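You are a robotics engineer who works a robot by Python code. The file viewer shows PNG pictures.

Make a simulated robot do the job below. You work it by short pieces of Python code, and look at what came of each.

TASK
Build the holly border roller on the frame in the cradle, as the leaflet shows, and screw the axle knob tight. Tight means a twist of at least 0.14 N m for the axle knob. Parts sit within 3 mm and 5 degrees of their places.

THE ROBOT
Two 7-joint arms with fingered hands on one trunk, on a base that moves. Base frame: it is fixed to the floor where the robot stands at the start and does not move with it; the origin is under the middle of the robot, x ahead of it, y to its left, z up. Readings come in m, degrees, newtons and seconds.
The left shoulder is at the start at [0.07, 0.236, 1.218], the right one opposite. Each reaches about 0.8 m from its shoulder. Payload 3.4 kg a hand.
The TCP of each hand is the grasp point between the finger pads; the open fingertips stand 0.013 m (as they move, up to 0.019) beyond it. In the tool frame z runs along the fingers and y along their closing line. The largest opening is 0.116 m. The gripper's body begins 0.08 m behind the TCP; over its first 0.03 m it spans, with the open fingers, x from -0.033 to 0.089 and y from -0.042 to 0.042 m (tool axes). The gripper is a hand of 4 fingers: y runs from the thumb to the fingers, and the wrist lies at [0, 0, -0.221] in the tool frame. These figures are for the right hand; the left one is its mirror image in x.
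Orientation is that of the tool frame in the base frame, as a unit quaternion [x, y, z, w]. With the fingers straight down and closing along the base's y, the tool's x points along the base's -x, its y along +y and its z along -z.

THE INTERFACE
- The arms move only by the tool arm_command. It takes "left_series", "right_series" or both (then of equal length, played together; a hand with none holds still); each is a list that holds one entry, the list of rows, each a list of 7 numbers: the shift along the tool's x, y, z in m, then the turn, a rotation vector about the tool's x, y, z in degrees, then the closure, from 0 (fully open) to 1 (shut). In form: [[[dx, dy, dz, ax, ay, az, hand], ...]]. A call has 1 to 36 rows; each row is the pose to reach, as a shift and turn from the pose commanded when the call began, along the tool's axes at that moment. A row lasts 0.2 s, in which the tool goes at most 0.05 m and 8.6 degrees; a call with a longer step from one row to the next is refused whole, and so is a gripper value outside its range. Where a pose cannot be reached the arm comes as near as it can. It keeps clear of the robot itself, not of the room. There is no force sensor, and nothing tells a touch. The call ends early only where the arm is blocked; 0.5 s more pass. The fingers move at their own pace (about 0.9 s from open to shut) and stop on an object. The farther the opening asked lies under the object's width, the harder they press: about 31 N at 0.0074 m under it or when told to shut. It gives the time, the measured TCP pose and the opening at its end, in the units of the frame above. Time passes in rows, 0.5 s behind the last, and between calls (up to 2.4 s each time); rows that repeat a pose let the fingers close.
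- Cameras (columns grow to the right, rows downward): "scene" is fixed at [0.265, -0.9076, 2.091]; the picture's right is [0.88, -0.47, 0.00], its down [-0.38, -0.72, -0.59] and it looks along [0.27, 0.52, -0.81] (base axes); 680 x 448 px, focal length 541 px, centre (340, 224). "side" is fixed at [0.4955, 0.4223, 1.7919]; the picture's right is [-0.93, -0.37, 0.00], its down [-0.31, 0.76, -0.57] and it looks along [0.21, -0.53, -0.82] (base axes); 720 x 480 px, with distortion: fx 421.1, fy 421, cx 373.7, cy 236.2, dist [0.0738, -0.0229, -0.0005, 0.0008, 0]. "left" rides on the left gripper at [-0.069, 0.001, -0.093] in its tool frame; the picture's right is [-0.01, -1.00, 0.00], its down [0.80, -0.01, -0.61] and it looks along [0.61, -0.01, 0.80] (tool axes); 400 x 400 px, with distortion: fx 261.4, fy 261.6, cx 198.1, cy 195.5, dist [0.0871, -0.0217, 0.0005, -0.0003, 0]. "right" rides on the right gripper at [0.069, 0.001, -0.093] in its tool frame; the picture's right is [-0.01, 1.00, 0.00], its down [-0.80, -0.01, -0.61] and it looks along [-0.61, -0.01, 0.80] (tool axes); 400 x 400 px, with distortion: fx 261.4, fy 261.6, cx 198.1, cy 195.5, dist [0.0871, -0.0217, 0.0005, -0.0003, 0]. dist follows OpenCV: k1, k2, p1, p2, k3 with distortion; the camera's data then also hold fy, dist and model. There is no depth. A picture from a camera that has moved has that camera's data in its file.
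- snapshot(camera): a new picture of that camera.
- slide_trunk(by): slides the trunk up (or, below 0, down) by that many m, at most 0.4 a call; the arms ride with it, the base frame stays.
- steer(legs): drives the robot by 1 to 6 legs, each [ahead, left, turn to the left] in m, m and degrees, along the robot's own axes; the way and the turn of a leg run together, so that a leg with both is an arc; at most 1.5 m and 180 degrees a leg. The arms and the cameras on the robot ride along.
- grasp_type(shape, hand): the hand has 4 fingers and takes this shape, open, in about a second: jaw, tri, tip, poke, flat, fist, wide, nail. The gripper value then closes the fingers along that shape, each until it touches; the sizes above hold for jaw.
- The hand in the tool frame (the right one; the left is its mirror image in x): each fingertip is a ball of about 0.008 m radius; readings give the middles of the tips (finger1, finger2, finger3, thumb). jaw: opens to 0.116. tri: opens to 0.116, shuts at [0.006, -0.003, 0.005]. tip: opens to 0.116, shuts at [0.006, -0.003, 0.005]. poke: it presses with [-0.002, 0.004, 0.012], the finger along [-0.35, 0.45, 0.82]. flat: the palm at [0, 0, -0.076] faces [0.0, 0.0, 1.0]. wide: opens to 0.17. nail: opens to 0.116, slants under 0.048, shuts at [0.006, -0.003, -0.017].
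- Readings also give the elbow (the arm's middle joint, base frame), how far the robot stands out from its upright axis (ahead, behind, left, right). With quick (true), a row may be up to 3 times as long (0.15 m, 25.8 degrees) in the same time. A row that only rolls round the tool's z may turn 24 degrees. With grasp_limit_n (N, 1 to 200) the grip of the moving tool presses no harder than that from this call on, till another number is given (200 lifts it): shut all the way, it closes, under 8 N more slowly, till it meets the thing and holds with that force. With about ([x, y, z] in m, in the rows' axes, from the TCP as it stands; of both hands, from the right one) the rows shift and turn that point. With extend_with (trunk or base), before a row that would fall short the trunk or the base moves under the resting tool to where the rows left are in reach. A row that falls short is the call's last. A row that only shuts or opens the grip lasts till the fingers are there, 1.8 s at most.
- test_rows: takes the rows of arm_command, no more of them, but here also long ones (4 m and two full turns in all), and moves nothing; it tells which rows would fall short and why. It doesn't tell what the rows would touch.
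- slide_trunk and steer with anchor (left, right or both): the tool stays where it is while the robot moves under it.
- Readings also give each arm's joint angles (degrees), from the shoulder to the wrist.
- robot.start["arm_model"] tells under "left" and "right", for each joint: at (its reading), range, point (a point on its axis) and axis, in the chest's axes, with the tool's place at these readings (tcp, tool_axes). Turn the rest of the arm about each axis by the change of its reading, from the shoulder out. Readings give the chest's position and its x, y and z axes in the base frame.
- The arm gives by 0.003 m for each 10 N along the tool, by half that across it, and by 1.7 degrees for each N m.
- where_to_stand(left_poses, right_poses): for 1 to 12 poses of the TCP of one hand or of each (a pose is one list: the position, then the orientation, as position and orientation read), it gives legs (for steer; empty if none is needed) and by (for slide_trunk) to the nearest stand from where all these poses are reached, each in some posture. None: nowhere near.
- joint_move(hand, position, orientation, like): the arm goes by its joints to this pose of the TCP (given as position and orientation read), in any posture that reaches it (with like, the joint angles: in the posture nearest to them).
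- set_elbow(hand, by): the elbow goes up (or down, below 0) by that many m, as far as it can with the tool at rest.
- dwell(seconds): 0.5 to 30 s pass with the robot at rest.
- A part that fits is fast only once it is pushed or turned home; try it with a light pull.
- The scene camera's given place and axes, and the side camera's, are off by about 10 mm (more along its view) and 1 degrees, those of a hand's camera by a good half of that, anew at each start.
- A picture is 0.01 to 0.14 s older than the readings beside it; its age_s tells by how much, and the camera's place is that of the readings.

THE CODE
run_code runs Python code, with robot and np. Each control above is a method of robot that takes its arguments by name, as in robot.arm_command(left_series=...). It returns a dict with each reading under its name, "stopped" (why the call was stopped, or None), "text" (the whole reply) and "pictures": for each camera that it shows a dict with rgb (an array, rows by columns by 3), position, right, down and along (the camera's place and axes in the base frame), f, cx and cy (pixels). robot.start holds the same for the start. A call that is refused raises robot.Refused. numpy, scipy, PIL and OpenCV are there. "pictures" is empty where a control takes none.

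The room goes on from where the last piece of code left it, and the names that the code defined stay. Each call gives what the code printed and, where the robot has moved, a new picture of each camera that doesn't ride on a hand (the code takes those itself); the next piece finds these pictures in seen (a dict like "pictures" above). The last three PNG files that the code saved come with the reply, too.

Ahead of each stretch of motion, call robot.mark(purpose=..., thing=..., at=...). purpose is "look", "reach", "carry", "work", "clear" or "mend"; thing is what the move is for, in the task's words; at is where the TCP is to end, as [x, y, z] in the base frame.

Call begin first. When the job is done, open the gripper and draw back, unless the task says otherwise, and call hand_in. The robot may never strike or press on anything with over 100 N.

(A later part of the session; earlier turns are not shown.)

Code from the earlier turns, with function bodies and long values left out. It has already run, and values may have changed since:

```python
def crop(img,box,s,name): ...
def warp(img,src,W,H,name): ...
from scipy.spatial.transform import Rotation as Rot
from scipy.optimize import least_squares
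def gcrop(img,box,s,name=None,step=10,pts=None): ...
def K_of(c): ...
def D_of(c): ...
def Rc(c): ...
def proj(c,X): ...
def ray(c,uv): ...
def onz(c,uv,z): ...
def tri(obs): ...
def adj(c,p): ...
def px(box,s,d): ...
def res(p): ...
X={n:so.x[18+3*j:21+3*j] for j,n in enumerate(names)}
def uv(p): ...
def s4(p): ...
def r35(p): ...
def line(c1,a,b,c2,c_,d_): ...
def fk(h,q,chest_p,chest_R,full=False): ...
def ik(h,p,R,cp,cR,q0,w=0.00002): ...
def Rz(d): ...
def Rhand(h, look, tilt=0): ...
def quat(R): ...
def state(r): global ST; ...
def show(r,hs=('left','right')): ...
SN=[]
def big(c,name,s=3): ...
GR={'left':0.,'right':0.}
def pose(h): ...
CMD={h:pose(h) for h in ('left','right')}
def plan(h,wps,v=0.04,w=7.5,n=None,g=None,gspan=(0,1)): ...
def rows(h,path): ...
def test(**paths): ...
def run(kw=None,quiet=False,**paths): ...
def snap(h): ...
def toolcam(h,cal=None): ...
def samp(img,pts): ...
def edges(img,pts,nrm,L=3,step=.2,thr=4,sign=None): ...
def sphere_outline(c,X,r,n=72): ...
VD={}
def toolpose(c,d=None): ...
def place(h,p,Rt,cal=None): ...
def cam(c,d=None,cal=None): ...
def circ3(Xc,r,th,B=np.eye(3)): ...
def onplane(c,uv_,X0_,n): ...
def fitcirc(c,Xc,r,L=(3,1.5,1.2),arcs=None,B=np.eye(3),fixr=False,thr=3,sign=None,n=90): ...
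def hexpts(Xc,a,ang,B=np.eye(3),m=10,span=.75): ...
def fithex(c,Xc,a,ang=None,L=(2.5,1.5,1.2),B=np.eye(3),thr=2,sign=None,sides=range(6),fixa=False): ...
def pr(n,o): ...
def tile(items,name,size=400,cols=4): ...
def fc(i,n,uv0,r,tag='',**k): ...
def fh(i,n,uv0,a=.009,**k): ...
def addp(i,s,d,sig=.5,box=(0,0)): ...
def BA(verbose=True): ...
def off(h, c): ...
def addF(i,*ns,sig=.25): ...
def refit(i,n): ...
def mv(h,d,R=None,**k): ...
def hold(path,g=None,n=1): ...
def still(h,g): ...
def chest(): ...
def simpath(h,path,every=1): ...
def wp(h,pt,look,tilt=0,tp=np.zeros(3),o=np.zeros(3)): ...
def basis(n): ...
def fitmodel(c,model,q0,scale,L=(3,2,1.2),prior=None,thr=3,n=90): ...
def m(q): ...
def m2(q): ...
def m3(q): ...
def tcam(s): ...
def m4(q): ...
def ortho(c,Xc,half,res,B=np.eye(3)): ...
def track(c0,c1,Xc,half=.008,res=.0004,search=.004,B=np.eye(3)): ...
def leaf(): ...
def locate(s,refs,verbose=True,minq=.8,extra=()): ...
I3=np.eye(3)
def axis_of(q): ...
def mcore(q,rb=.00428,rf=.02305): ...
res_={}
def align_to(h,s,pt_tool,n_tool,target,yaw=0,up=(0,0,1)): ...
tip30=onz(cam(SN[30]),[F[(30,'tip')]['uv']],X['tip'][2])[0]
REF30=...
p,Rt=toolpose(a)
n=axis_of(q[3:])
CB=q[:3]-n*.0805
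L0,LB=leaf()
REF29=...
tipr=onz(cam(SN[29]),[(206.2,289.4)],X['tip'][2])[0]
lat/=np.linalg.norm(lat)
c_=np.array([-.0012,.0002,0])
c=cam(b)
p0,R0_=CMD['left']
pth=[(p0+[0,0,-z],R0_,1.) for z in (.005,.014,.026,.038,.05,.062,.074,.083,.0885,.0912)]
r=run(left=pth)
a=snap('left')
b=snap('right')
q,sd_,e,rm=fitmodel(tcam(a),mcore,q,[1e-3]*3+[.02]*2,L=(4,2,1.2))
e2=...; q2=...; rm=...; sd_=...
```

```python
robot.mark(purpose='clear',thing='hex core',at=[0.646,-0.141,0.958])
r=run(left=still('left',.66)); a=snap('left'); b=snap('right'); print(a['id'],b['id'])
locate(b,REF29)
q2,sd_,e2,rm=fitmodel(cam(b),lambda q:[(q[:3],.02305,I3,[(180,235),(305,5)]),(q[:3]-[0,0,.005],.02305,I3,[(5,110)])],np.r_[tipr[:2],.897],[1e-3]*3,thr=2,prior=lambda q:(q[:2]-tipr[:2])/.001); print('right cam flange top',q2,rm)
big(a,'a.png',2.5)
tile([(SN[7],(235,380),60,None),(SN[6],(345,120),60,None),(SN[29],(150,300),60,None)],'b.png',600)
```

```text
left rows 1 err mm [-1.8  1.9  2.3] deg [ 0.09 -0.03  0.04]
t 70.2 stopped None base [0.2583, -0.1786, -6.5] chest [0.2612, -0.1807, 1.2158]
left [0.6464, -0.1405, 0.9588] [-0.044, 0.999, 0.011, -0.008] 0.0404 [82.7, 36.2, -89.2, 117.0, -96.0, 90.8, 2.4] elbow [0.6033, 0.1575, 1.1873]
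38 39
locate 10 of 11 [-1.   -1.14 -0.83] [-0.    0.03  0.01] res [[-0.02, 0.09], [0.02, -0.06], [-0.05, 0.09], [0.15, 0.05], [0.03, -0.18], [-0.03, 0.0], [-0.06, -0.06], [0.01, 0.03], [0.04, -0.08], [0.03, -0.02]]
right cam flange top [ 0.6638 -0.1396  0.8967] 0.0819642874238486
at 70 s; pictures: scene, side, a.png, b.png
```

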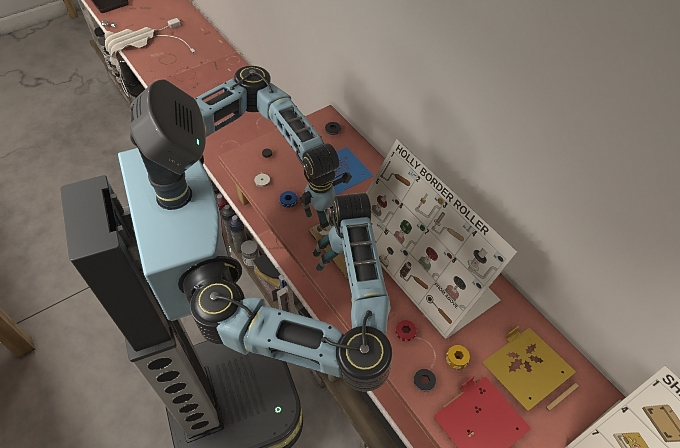

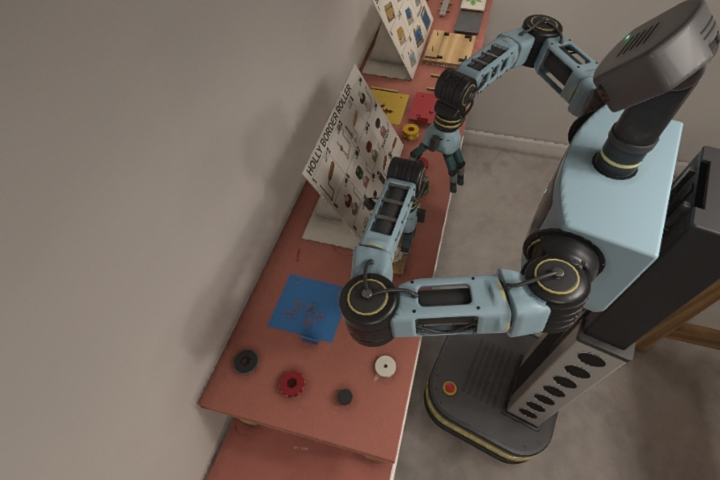

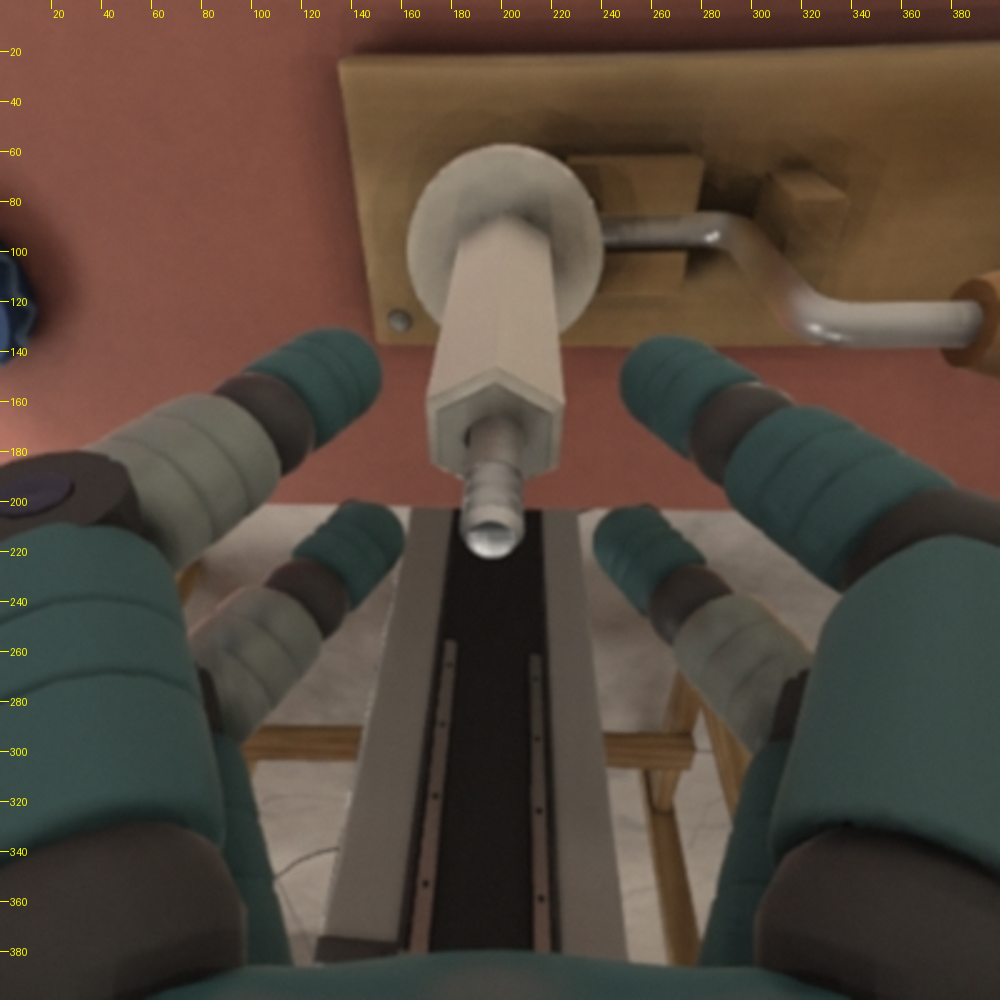

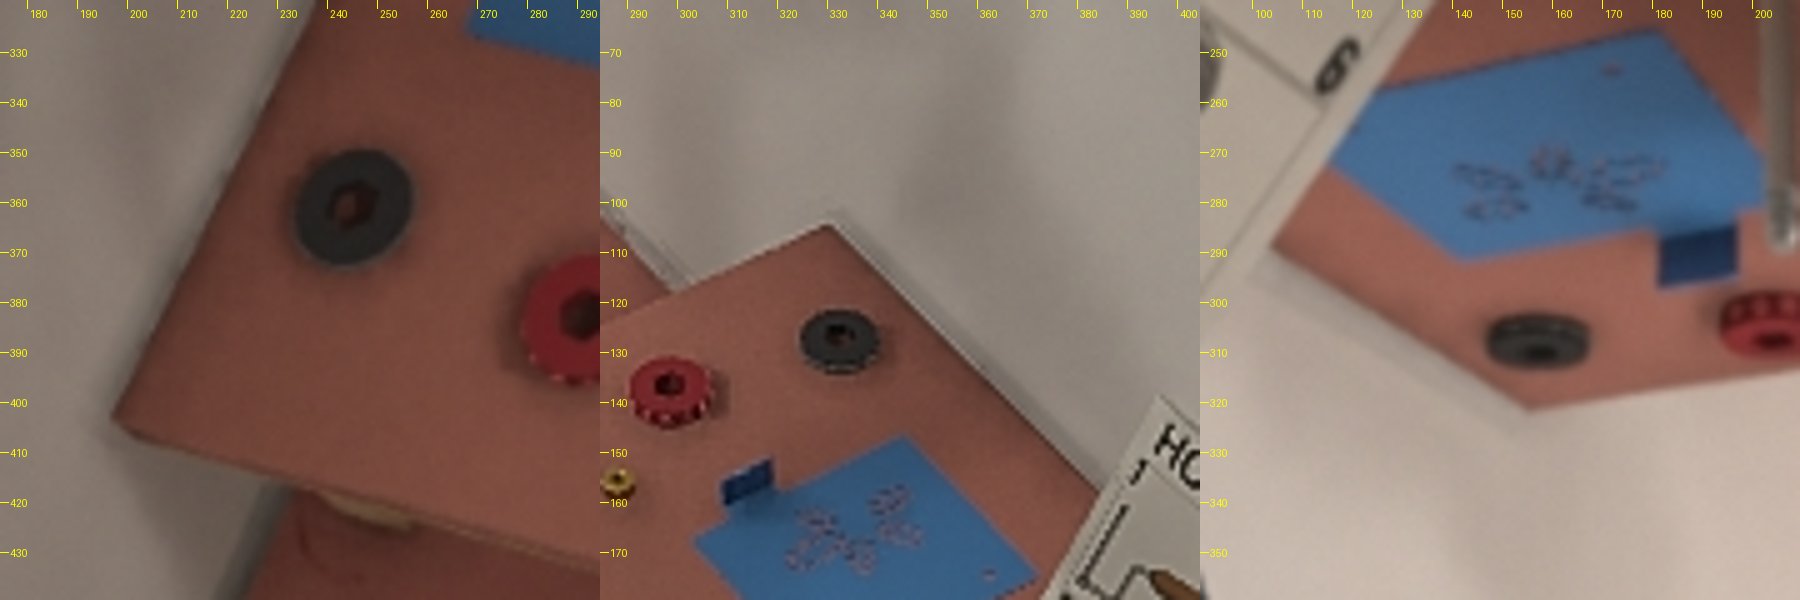

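```python
AX=X['tip'].copy(); print('blackL',X['blackL'],uv(X['blackL']))
for v_,us in ((7,[(196.5,403),(234,322)]),(6,[(330,104),(384,158)]),(29,[(155.5,321.5),(104,289)])):
    print(v_,[uv(w).round(4) for w in onz(cam(SN[v_]),us,.859)])
print('lower bench back edge',[uv(w).round(4) for w in onz(cam(SN[7]),[(232,420),(223,438)],.735)],[uv(w).round(4) for w in onz(cam(SN[6]),[(299,117),(285,103)],.735)])
a=SN[38]; c=cam(a); X['ctop']=np.r_[X['tip'][:2],.9723]
o=fithex(c,X['ctop'],.0086,35,sides=range(6)); pr('ctop',o)
tile([(a,(198,178),40,o['e']),(dict(rgb=seen['side']['rgb']),(405,175),45,None),(dict(rgb=seen['scene']['rgb']),(335,180),45,None)],'a.png',600)
print(ST['stands out'],ST['left_elbow'])
```

```text
blackL [0.8816 0.2293 0.8678] [0.2599 0.3399 0.8678]
7 [array([0.3245, 0.4448, 0.859 ]), array([0.328 , 0.2592, 0.859 ])]
6 [array([0.3219, 0.4433, 0.859 ]), array([0.3177, 0.1397, 0.859 ])]
29 [array([0.3192, 0.4378, 0.859 ]), array([0.3159, 0.2008, 0.859 ])]
lower bench back edge [array([0.2819, 0.4424, 0.735 ]), array([0.2848, 0.4818, 0.735 ])] [array([0.2685, 0.5668, 0.735 ]), array([0.2668, 0.661 , 0.735 ])]
ctop {'X': array([ 0.6641, -0.1393,  0.9723]), 'a': np.float64(0.0085), 'ang': np.float64(34.7788), 'uv': array([197.1765, 175.9413]), 'rms': np.float64(0.1091), 'n': np.int64(57), 'cost': np.float64(1.7569)}
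[0.479, 0.263, 0.433, 0.482] [0.6033, 0.1575, 1.1873]
at 70 s; pictures: a.png
```

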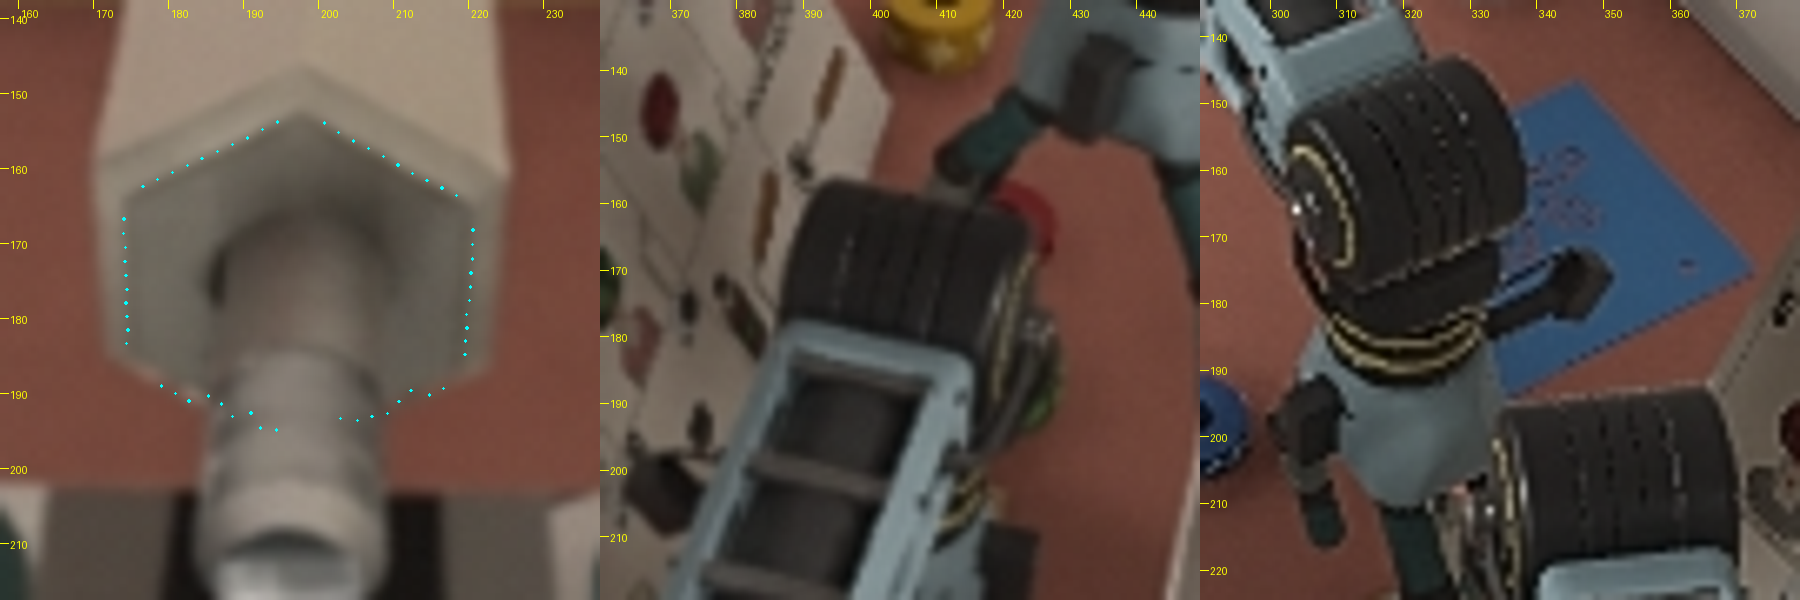

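```python
CORE_ANG=34.8; X['ctop']=np.array([.6643,-.1394,.9723])
p0,R0_=CMD['left']; oL=np.array([-.003,.001,.001]); bl=X['blackL']
pth=plan('left',[(p0+[0,0,.062],R0_),wp('left',[.715,.04,1.02],270,0,o=oL),wp('left',[.81,.19,.985],345,0,o=oL),wp('left',[bl[0]-.008,bl[1],.935],367,0,o=oL)],g=0,gspan=(.15,.6),w=8.2)
full=pth+[wp('left',[bl[0],bl[1],z],367,0,o=oL)+(0,) for z in(.9,.872)]
print(len(pth)); simpath('left',full,3); print(robot.test_rows(left_series=[rows('left',full)])['text'])
for p_,R_,g in pth[::2]:
    ext=[p_+R_@np.array(v) for v in ([-.089,0,-.09],[.033,.074,0],[.033,-.074,0],[-.033,.074,0],[-.033,-.074,0])]
    print(p_.round(3),round(g,2),'max u',max(uv(e)[0] for e in ext).round(3))
```

```text
25
0 [ 84.  36. -86. 116. -93.  93.   2.] 0.0 elbow [0.607 0.155 1.193] wrist [ 0.652 -0.147  1.203]
3 [ 86.  38. -82. 117. -89.  97.  16.] 0.0 elbow [0.603 0.164 1.205] wrist [ 0.656 -0.134  1.24 ]
6 [ 86.  48. -81. 119. -89.  97.  32.] 0.0 elbow [0.578 0.206 1.206] wrist [ 0.673 -0.082  1.24 ]
9 [ 86.  59. -81. 118. -89.  96.  44.] 0.0 elbow [0.542 0.248 1.208] wrist [ 0.697 -0.013  1.24 ]
12 [ 86.  67. -80. 113. -90.  96.  56.] 0.0 elbow [0.516 0.269 1.21 ] wrist [0.722 0.047 1.24 ]
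15 [ 85.  70. -81. 106. -90.  95.  70.] 0.0 elbow [0.503 0.278 1.21 ] wrist [0.747 0.097 1.235]
18 [ 84.  70. -82.  95. -92.  93.  84.] 0.0 elbow [0.502 0.278 1.208] wrist [0.776 0.146 1.223]
21 [ 83.  65. -83.  78. -93.  90.  96.] 0.0 elbow [0.521 0.265 1.203] wrist [0.817 0.192 1.204]
24 [ 81.  49. -85.  44. -93.  84.  99.] 0.0 elbow [0.574 0.21  1.186] wrist [0.877 0.228 1.155]
26 [ 75.  40. -85.  28. -91.  78.  92.] 0.0 elbow [0.592 0.172 1.159] wrist [0.885 0.228 1.092]
left hand would fall short: row 25, 26, 27 (row 25: joint 7 at its end (1 is at the shoulder); short by 0.006 m and 85.0 degrees; another posture of the arm reaches the last pose; with extend_with the robot looks for a place from which the rows are in reach)
left fingertips at the last pose, as now bent (base frame): [[0.866, 0.2, 0.867], [0.904, 0.205, 0.868], [0.897, 0.259, 0.868], [0.859, 0.255, 0.868]]
[ 0.648 -0.142  0.982] 0.66 max u 0.074
[ 0.649 -0.14   1.019] 0.66 max u 0.075
[ 0.657 -0.118  1.019] 0.59 max u 0.079
[ 0.67  -0.08   1.019] 0.47 max u 0.084
[ 0.687 -0.035  1.019] 0.35 max u 0.114
[0.705 0.01  1.019] 0.23 max u 0.139
[0.722 0.047 1.019] 0.12 max u 0.155
[0.738 0.08  1.016] 0.0 max u 0.179
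[0.756 0.113 1.01 ] 0.0 max u 0.201
[0.776 0.146 1.001] 0.0 max u 0.221
[0.801 0.177 0.989] 0.0 max u 0.238
[0.838 0.207 0.967] 0.0 max u 0.261
[0.877 0.228 0.934] 0.0 max u 0.288
at 70 s; pictures: scene, side
```

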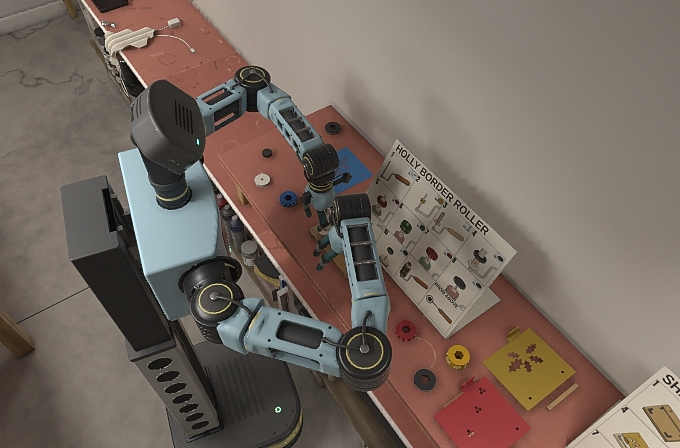

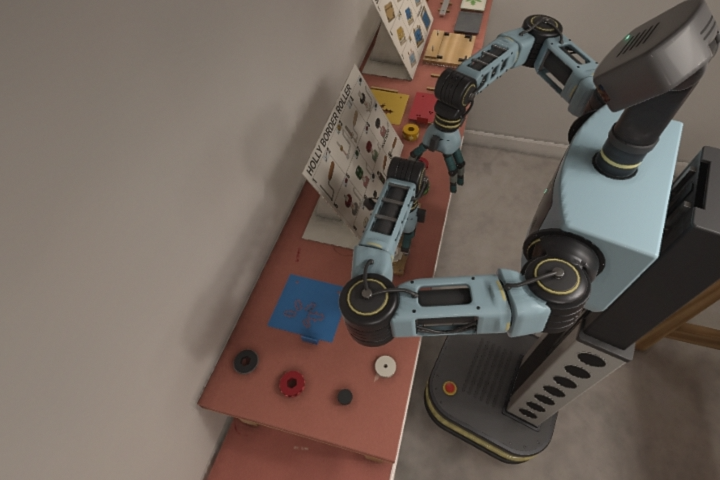

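```python
def rows(h,path):
    p0,R0_=CMD[h]; out=[]; prev=np.zeros(3)
    for p,R,g in path:
        v=np.degrees(Rot.from_matrix(R0_.T@R).as_rotvec()); n=np.linalg.norm(v)
        if n>1e-6: v=min([v*(1+k*360/n) for k in (-1,0,1)],key=lambda w:np.linalg.norm(w-prev))
        prev=v; out.append([float(x) for x in np.r_[R0_.T@(p-p0),v,np.clip(g,0,1)]])
    return out
print(np.round(rows('left',full)[-4:],2)); print(robot.test_rows(left_series=[rows('left',full)])['text'])
```

```text
[[  -0.25    0.34    0.01    1.43    1.86 -177.93    0.  ]
 [  -0.26    0.35    0.03    1.4     1.95 -181.98    0.  ]
 [  -0.27    0.35    0.06    1.4     1.95 -181.98    0.  ]
 [  -0.27    0.35    0.09    1.4     1.95 -181.98    0.  ]]
every row is in reach
left fingertips at the last pose, as now bent (base frame): [[0.866, 0.2, 0.867], [0.904, 0.205, 0.868], [0.897, 0.259, 0.868], [0.859, 0.255, 0.868]]
at 70 s; pictures: scene, side
```

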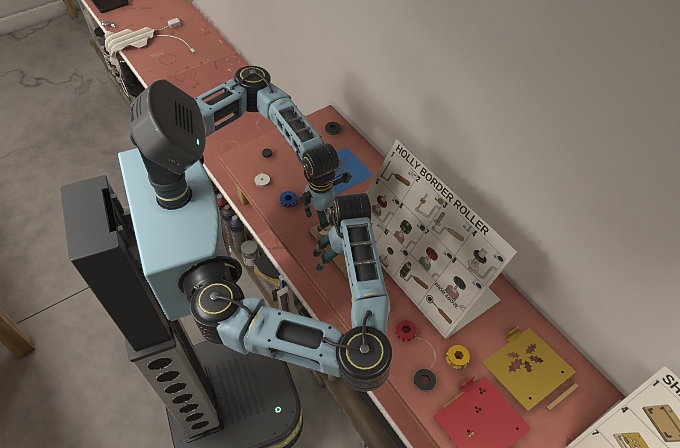

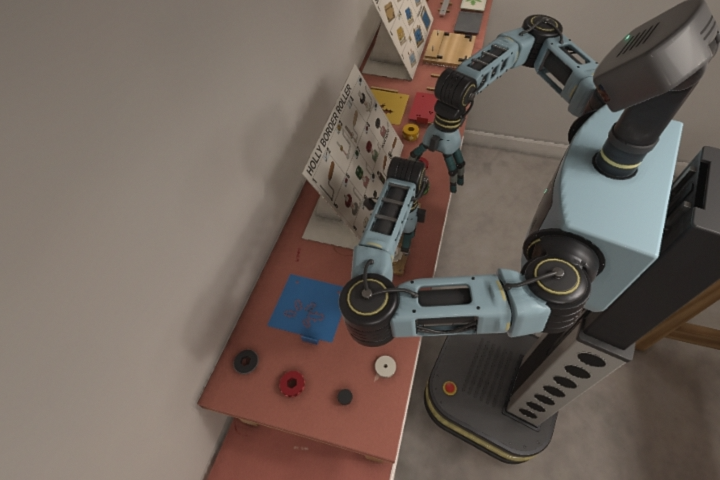

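```python
robot.mark(purpose='reach',thing='first black disc',at=[0.882,0.229,0.873])
r=run(left=pth)
if not r['stopped']:
    r=state(robot.grasp_type(shape='jaw',hand='left')); show(r,['left']); GR['left']=0
a=snap('left'); b=snap('right'); print(a['id'],b['id']); big(a,'a.png',3); tile([(b,(206,250),55,None)],'b.png',900)
```

```text
left rows 25 err mm [-1.9  0.3  2.5] deg [ 0.1   0.24 -0.12]
t 76.7 stopped None base [0.2583, -0.1786, -6.5] chest [0.2617, -0.1805, 1.2186]
left [0.8747, 0.2286, 0.9365] [0.998, 0.06, -0.002, -0.001] 0.1149 [80.5, 50.2, -84.6, 46.7, -93.2, 84.6, 99.8] elbow [0.5704, 0.2146, 1.1875]
t 77.6 stopped None base [0.2583, -0.1786, -6.5] chest [0.2617, -0.1805, 1.2186]
left [0.8747, 0.2285, 0.9366] [0.998, 0.06, -0.002, -0.001] 0.1149 [80.5, 50.2, -84.6, 46.8, -93.2, 84.6, 99.8] elbow [0.5671, 0.2116, 1.1887]
40 41
at 78 s; pictures: scene, side, a.png, b.png
```

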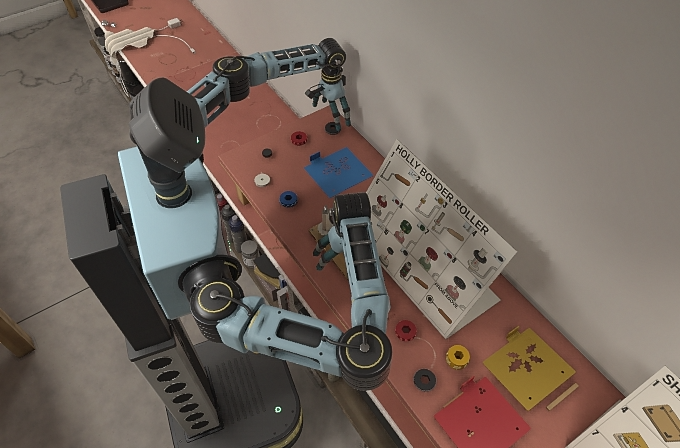

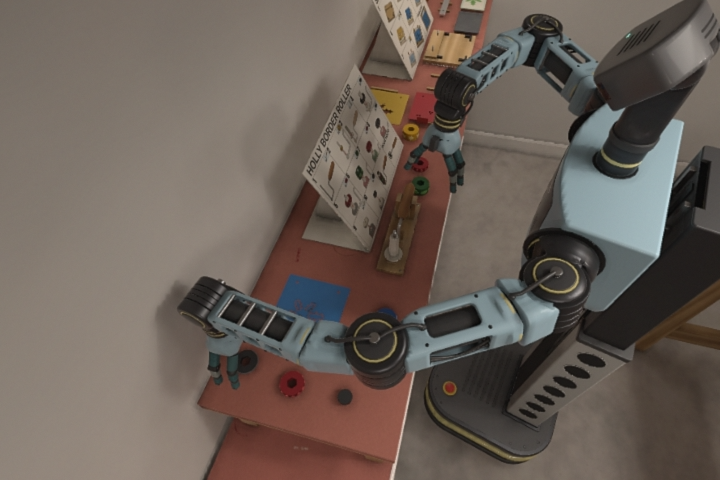

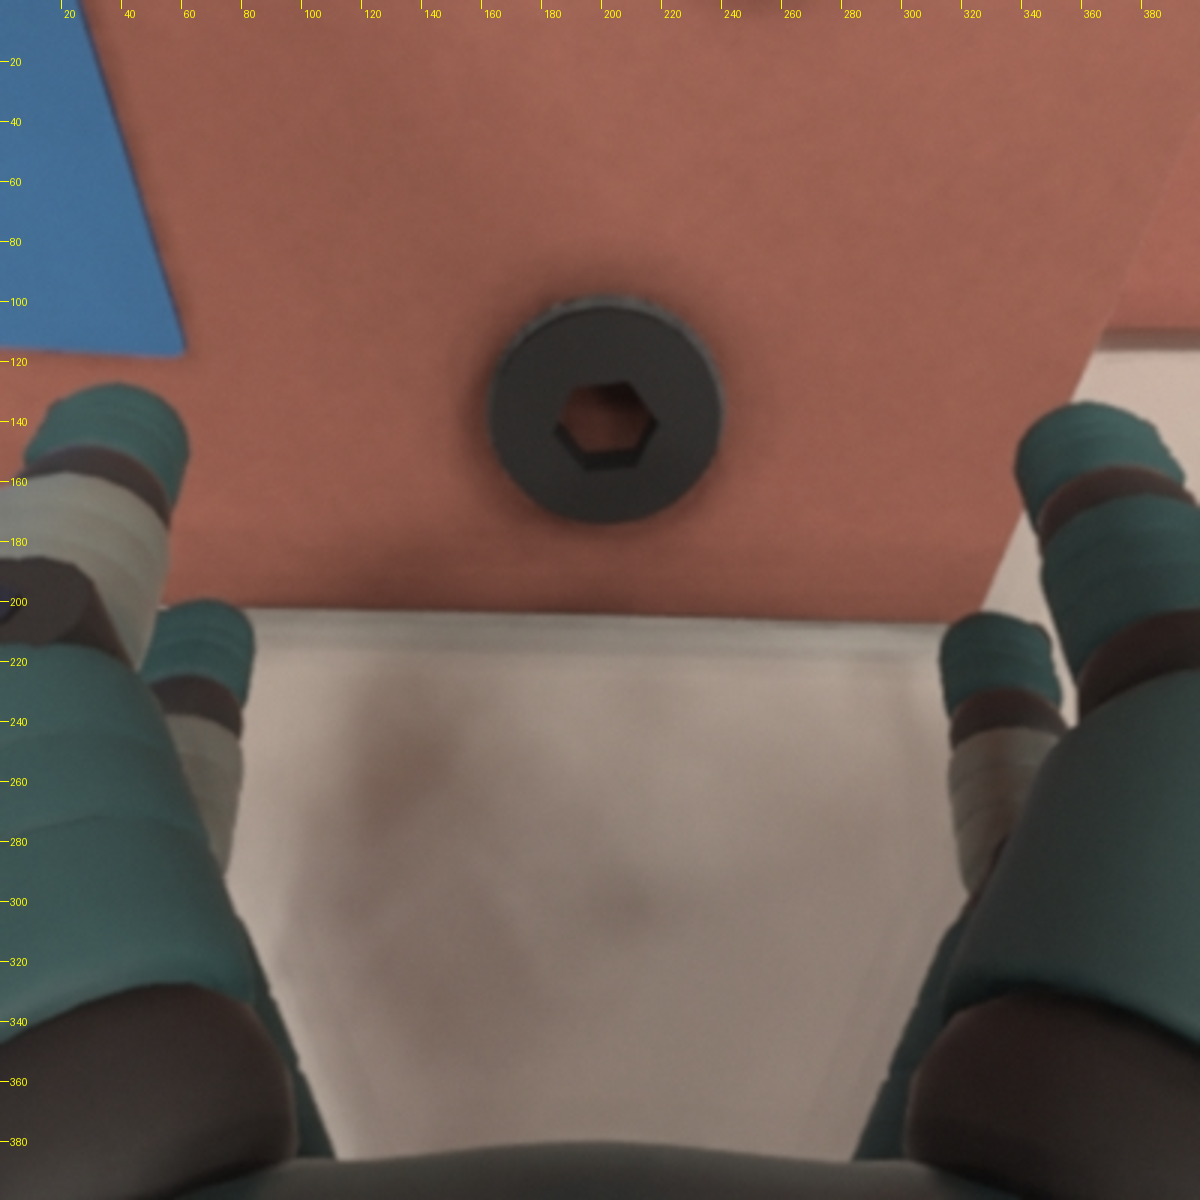

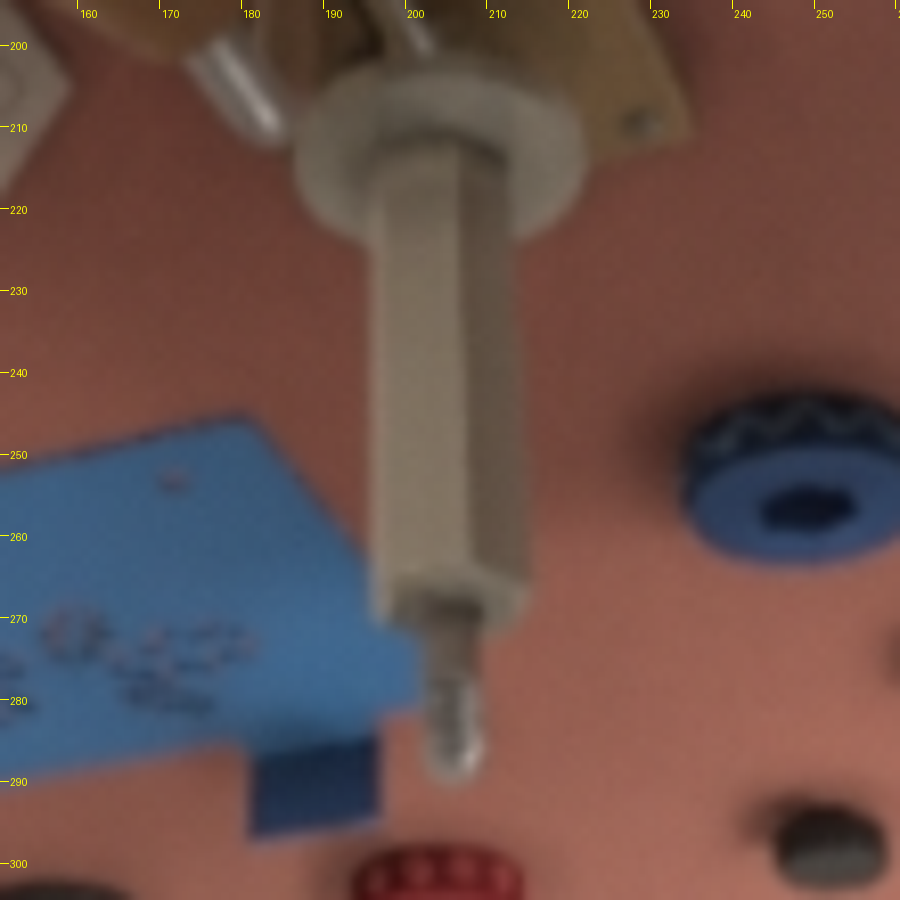

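```python
its=[]
o=fh(40,'blackL',(201.7,141.5),.0102); o2=fc(40,'blackL',(201.7,141.5),.0255,'_o',arcs=[(190,350)],L=(2,1.2))
addF(40,'blackL'); addp(40,3,dict(sc2=(187,356)),.5); BA(False); print(X['blackL'],X['sc2'])
c=cam(SN[40]); o=fithex(c,onz(c,[o['uv']],X['blackL'][2])[0],.0102,o['ang']); pr('hex',o); print('wall edge u',[uv(w)[0].round(4) for w in onz(c,[(100,203),(300,207.5)],.859)])
DANG=o['ang']; oL=off('left',SN[40]); print(oL)
pth=plan('left',[wp('left',np.r_[o['X'][:2],.895],367,0,o=oL),wp('left',np.r_[o['X'][:2],.8745],367,0,o=oL)],v=.018,g=.5,gspan=(0,.6))
r=run(left=pth); print(r['left_fingertips']); a=snap('left'); print(a['id'])
def mdisc(q,r=.0255,arcs=None):
    return [(q[:3],r,basis(axis_of(q[3:5])),arcs)]
c=cam(a); o=fithex(c,o['X'],.0102,DANG); p,Rt=toolpose(a); pr('hex',o); print('in tool',Rt.T@(o['X']-p))
big(a,'a.png',3)
```

```text
(40, 'blackL') {'X': array([0.8823, 0.2314, 0.8678]), 'a': np.float64(0.0104), 'ang': np.float64(13.6723), 'uv': array([201.4423, 142.3463]), 'rms': np.float64(0.0954), 'n': np.int64(60), 'cost': np.float64(0.5412)}
(40, 'blackL_o') {'X': array([0.8822, 0.2313, 0.8678]), 'r': np.float64(0.0257), 'uv': array([201.3577, 142.2253]), 'rms': np.float64(0.1187), 'n': np.int64(39)}
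cost 39.38800279535006 209
left [ 0.15 -0.91 -3.32] [-0.16 -0.18 -0.44] sd [0.4  0.39 0.5 ] [0.09 0.08 0.08]
right [ 1.06 -4.34 -0.09] [-0.23 -0.03  0.36] sd [0.71 0.82 0.82] [0.11 0.1  0.1 ]
[0.8818 0.2307 0.8677] [0.8814 0.1381 0.86  ]
hex {'X': array([0.8818, 0.2307, 0.8677]), 'a': np.float64(0.0104), 'ang': np.float64(13.712), 'uv': array([201.4425, 142.3529]), 'rms': np.float64(0.0966), 'n': np.int64(60), 'cost': np.float64(0.5665)}
wall edge u [np.float64(0.3214), np.float64(0.3233)]
[-0.0024 -0.0001  0.001 ]
left rows 5 err mm [-4.1 -0.5  2.2] deg [ 0.09  0.35 -0.12]
t 79.1 stopped None base [0.2583, -0.1786, -6.5] chest [0.2617, -0.1806, 1.2186]
left [0.88, 0.2304, 0.8757] [0.998, 0.06, -0.003, -0.001] 0.0528 [74.6, 43.0, -84.4, 33.7, -92.2, 78.0, 93.8] elbow [0.5811, 0.1871, 1.1632]
[[-0.019, 0.0352, 0.0044], [0.019, 0.0339, 0.0043], [0.0193, -0.0335, 0.0053], [-0.0195, -0.0354, 0.0041]]
42
hex {'X': array([0.8827, 0.23  , 0.8677]), 'a': np.float64(0.0105), 'ang': np.float64(13.4349), 'uv': array([197.4357, 187.0371]), 'rms': np.float64(0.0876), 'n': np.int64(60), 'cost': np.float64(0.6925)}
in tool [0.0023 0.0006 0.0075]
at 79 s; pictures: scene, side, a.png
```

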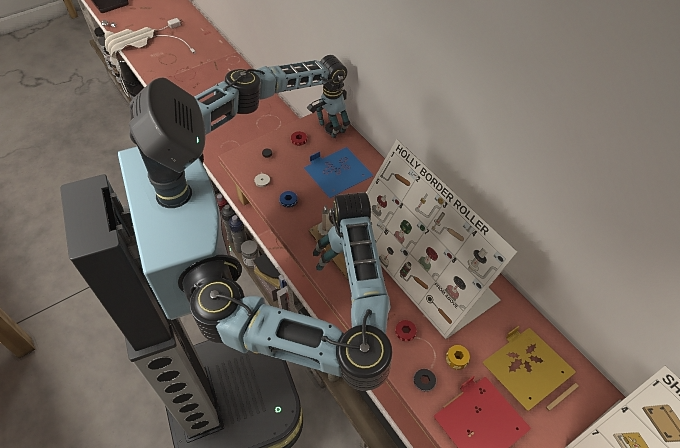

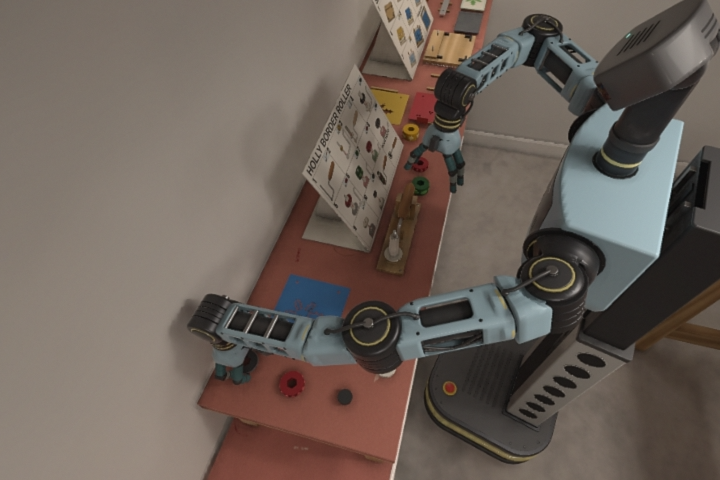

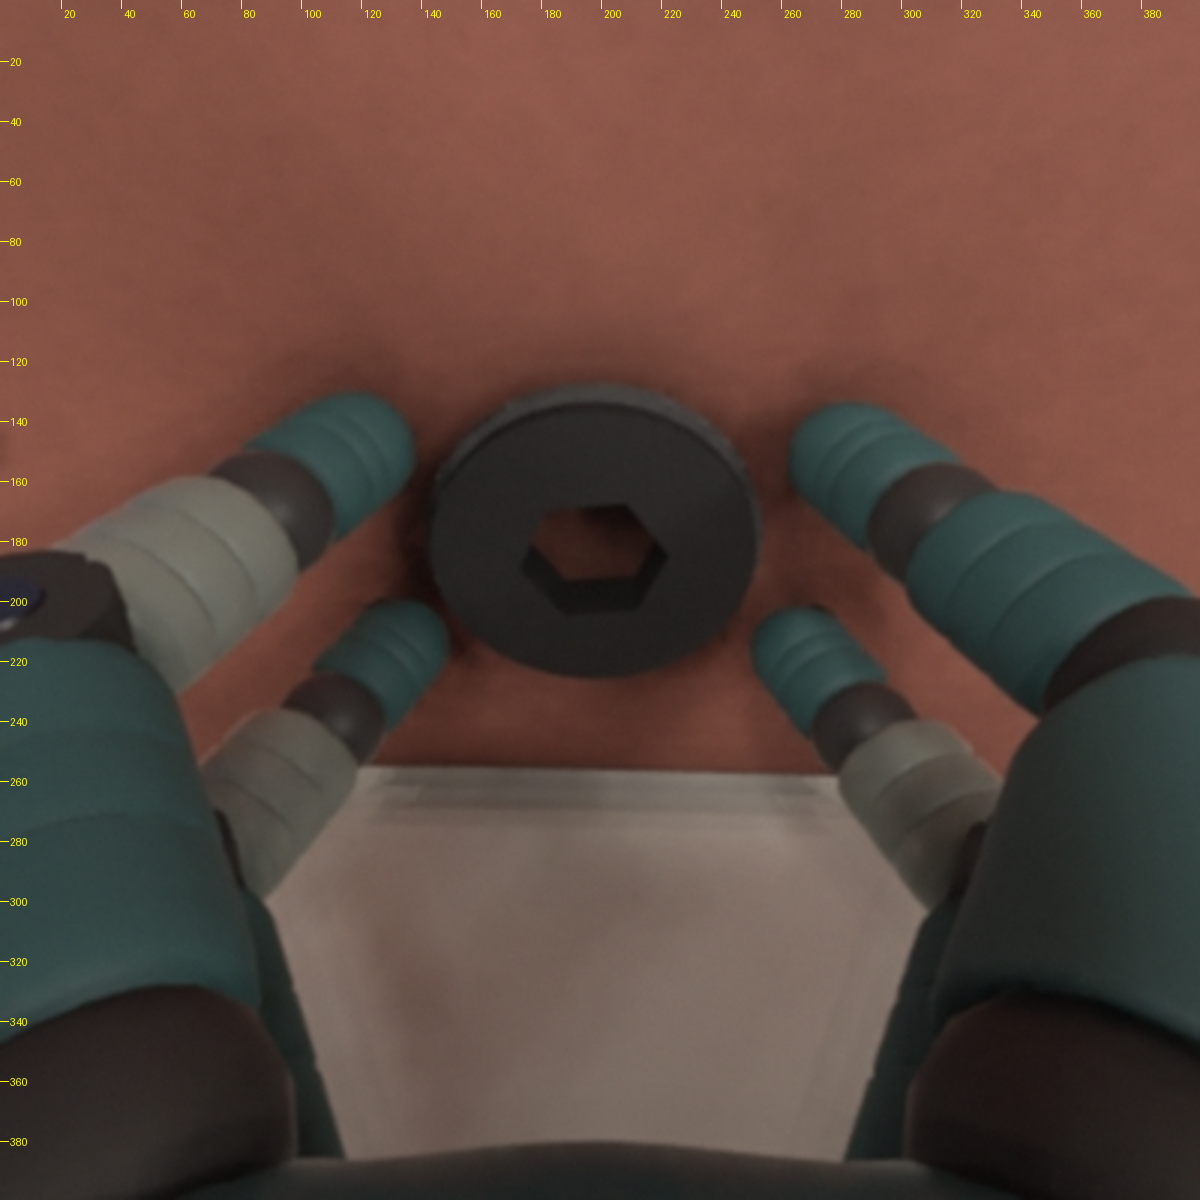

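```python
def disc_in_tool(s,x0,r,arcs,tilt=False,L=(3,2,1.2)):
    q,sd_,e,rm=fitmodel(tcam(s),lambda q:mdisc(q,r,arcs),np.r_[x0,0,0],[1e-3]*3+[.02]*2,L=L,thr=1.5,prior=(lambda q:q[3:]/(.05 if tilt else .002)))
    return q,e,rm
c=cam(SN[40]); o40=fitcirc(c,X['blackL'],.0256,arcs=[(190,350)],L=(2,1.2)); RBK=o40['r']; print('r',RBK)
q,e,rm=disc_in_tool(SN[42],[.0023,.0006,.0075],RBK,[(195,345)]); print(q,rm)
d=CMD['left'][1]@np.array([.0021,.0005,.0042]); print(d)
r=run(left=mv('left',d,n=2)); print(r['left_fingertips']); a=snap('left')
q,e,rm=disc_in_tool(a,[0,0,.004],RBK,[(195,345)],L=(5,2,1.2)); print(q,rm)
o=fithex(tcam(a),q[:3],.0104,None,B=np.diag([1.,-1,-1])); pr('hex',o)
tile([(a,(200,180),90,np.vstack([e,o['e']]))],'a.png',1000)
```

```text
r 0.025701250649664595
[ 0.0006  0.0006  0.0055  0.     -0.    ] 0.11575817274662209
[ 0.0021 -0.0002 -0.0042]
left rows 2 err mm [-4.1  1.7  4.5] deg [ 0.11  0.12 -0.12]
t 79.9 stopped None base [0.2583, -0.1786, -6.5] chest [0.2597, -0.1805, 1.2192]
left [0.8822, 0.2323, 0.8738] [0.998, 0.06, -0.001, -0.001] 0.0577 [74.4, 41.3, -84.2, 30.6, -92.0, 77.6, 92.4] elbow [0.5864, 0.1799, 1.1612]
[[-0.0191, 0.0374, 0.0036], [0.0193, 0.0367, 0.0049], [0.0191, -0.0376, 0.0049], [-0.0191, -0.0365, 0.004]]
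[ 0.0002  0.0009  0.0045  0.     -0.    ] 0.11587796854161961
hex {'X': array([0.0002, 0.0008, 0.0045]), 'a': np.float64(0.0104), 'ang': np.float64(6.644), 'uv': array([196.9358, 187.1535]), 'rms': np.float64(0.1232), 'n': np.int64(60), 'cost': np.float64(0.8685)}
at 80 s; pictures: scene, side, a.png
```

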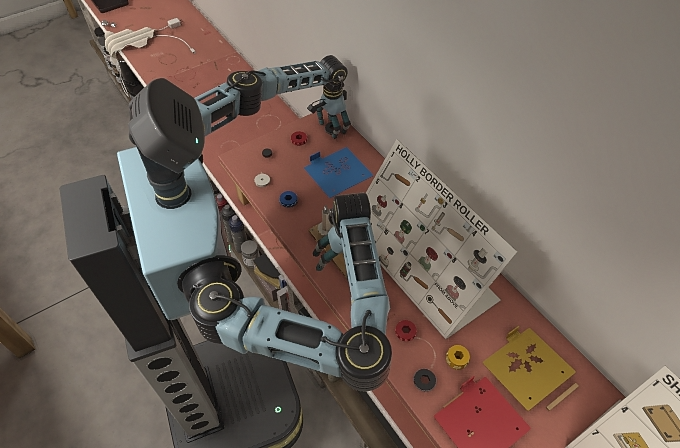

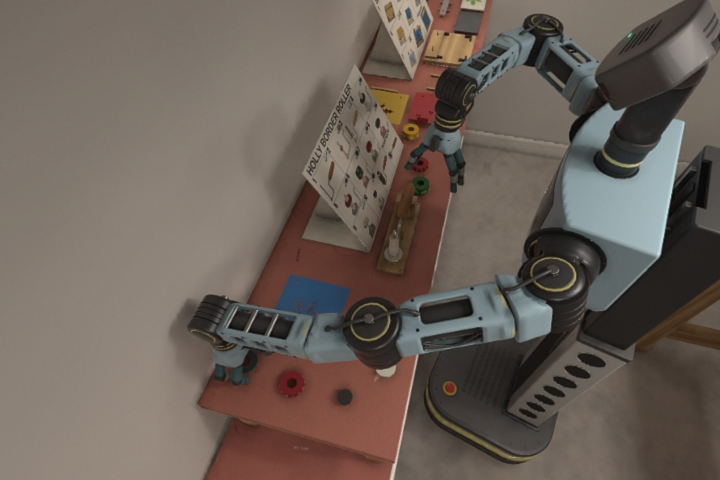

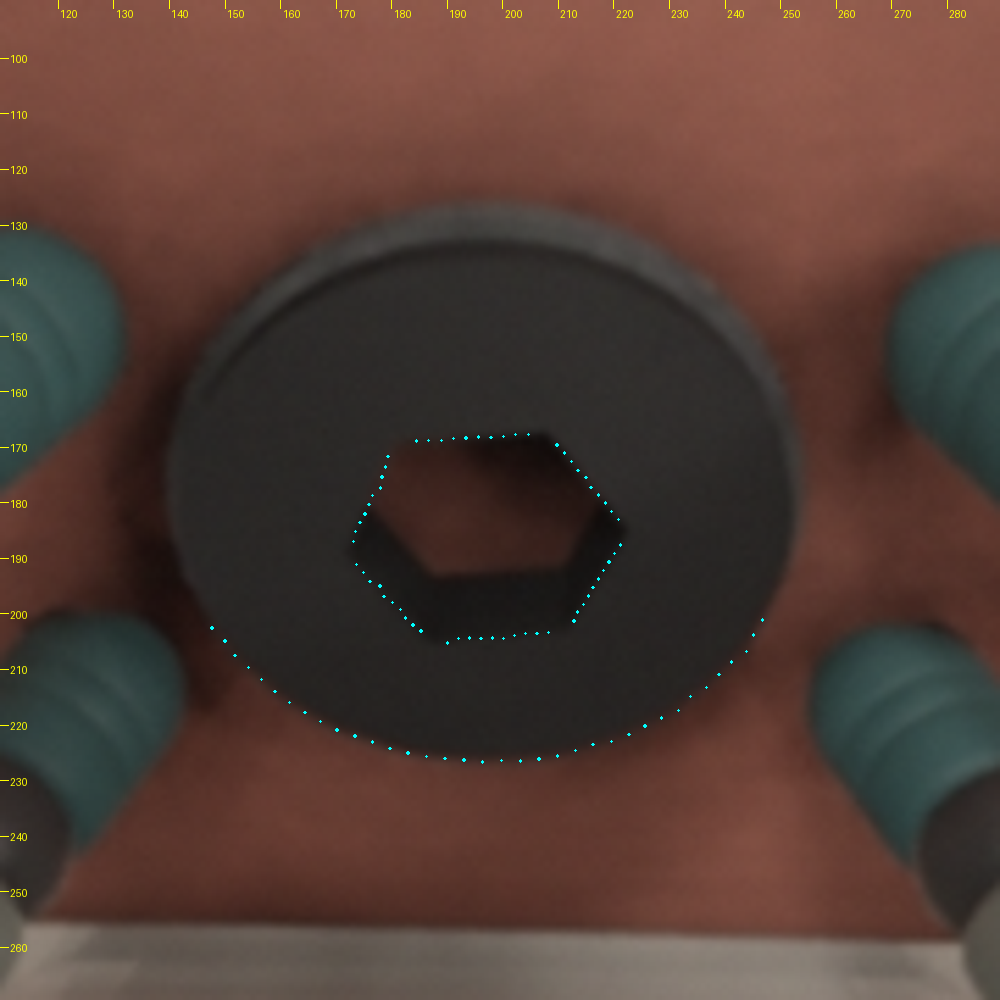

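```python
pth=hold(mv('left',[0,0,.0014],n=1),g=1.0,n=9)
r=run(left=pth,kw=dict(grasp_limit_n=7)); print(r['left_fingertips']); a=snap('left')
def hexdisc(s,x0,ang,r,arcs,a_=.01035,L=(4,2,1.2),tilt=.03):
    """disc in the tool frame from its hexagon and rim: centre, tilt (2), hexagon angle"""
    c=tcam(s); q=np.r_[x0,0,0,ang]; th=np.linspace(0,2*np.pi,90,endpoint=False)
    def Bof(q): return Rot.from_rotvec([q[3],q[4],0]).as_matrix()@np.diag([1.,-1,-1])
    def pts(q):
        B=Bof(q); H,T=hexpts(q[:3],a_,q[5],B); Cc=circ3(q[:3],r,th,B); return np.vstack([H,Cc]),np.vstack([T,circ3(np.zeros(3),1,th+np.pi/2,B)])
    for l in L:
        Q,T=pts(q); p=proj(c,Q); tg=proj(c,Q+1e-4*T)-p; nr=np.c_[tg[:,1],-tg[:,0]]; nr/=np.linalg.norm(nr,axis=1)[:,None]
        e,ok=edges(c['rgb'],p,nr,l,thr=1.2); c0=proj(c,q[:3])[0]; an=np.degrees(np.arctan2(-(p-c0)[:,1],(p-c0)[:,0]))%360
        ok[60:]&=np.any([((an[60:]-a0)%360)<=((a1-a0)%360) for a0,a1 in arcs],axis=0)
        f=lambda q:np.r_[((proj(c,pts(q)[0])-e)*nr).sum(1)[ok],.3*q[3:5]/tilt]
        so=least_squares(f,q,loss='cauchy',f_scale=.3,x_scale=[1e-3]*3+[.02,.02,2]); q=so.x
    print('disc in tool',q[:3],'tilt',np.degrees(q[3:5]).round(2),'hex',round(q[5]%60,1),'rms',np.median(np.abs(so.fun)).round(2),ok.sum())
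    return q,e[ok],Bof(q)
q,e,B=hexdisc(SN[-2],[.0002,.0009,.0045],6.6,RBK,[(195,345)])
q,e,B=hexdisc(a,[0,0,.0045],6.6,RBK,[(230,310)])
tile([(a,(200,180),90,e)],'a.png',1000)
```

```text
left rows 10 err mm [-2.7  1.3  2.7] deg [-0.01  0.11 -0.12]
t 82.2 stopped None base [0.2583, -0.1786, -6.5] chest [0.26, -0.1797, 1.2189]
left [0.8836, 0.2319, 0.8734] [0.998, 0.06, -0.001, 0.0] 0.0359 [74.5, 41.3, -84.2, 30.4, -92.0, 77.6, 92.2] elbow [0.5874, 0.1781, 1.1613]
[[-0.0186, 0.0229, 0.0043], [0.0193, 0.0272, 0.0026], [0.0187, -0.0225, 0.0043], [-0.0193, -0.0246, 0.0042]]
disc in tool [-0.0001  0.0008  0.004 ] tilt [-0.04 -0.37] hex 6.5 rms 0.12 96
disc in tool [0.0004 0.0003 0.0032] tilt [ 0.23 -0.78] hex 10.0 rms 0.07 75
at 82 s; pictures: scene, side, a.png
```

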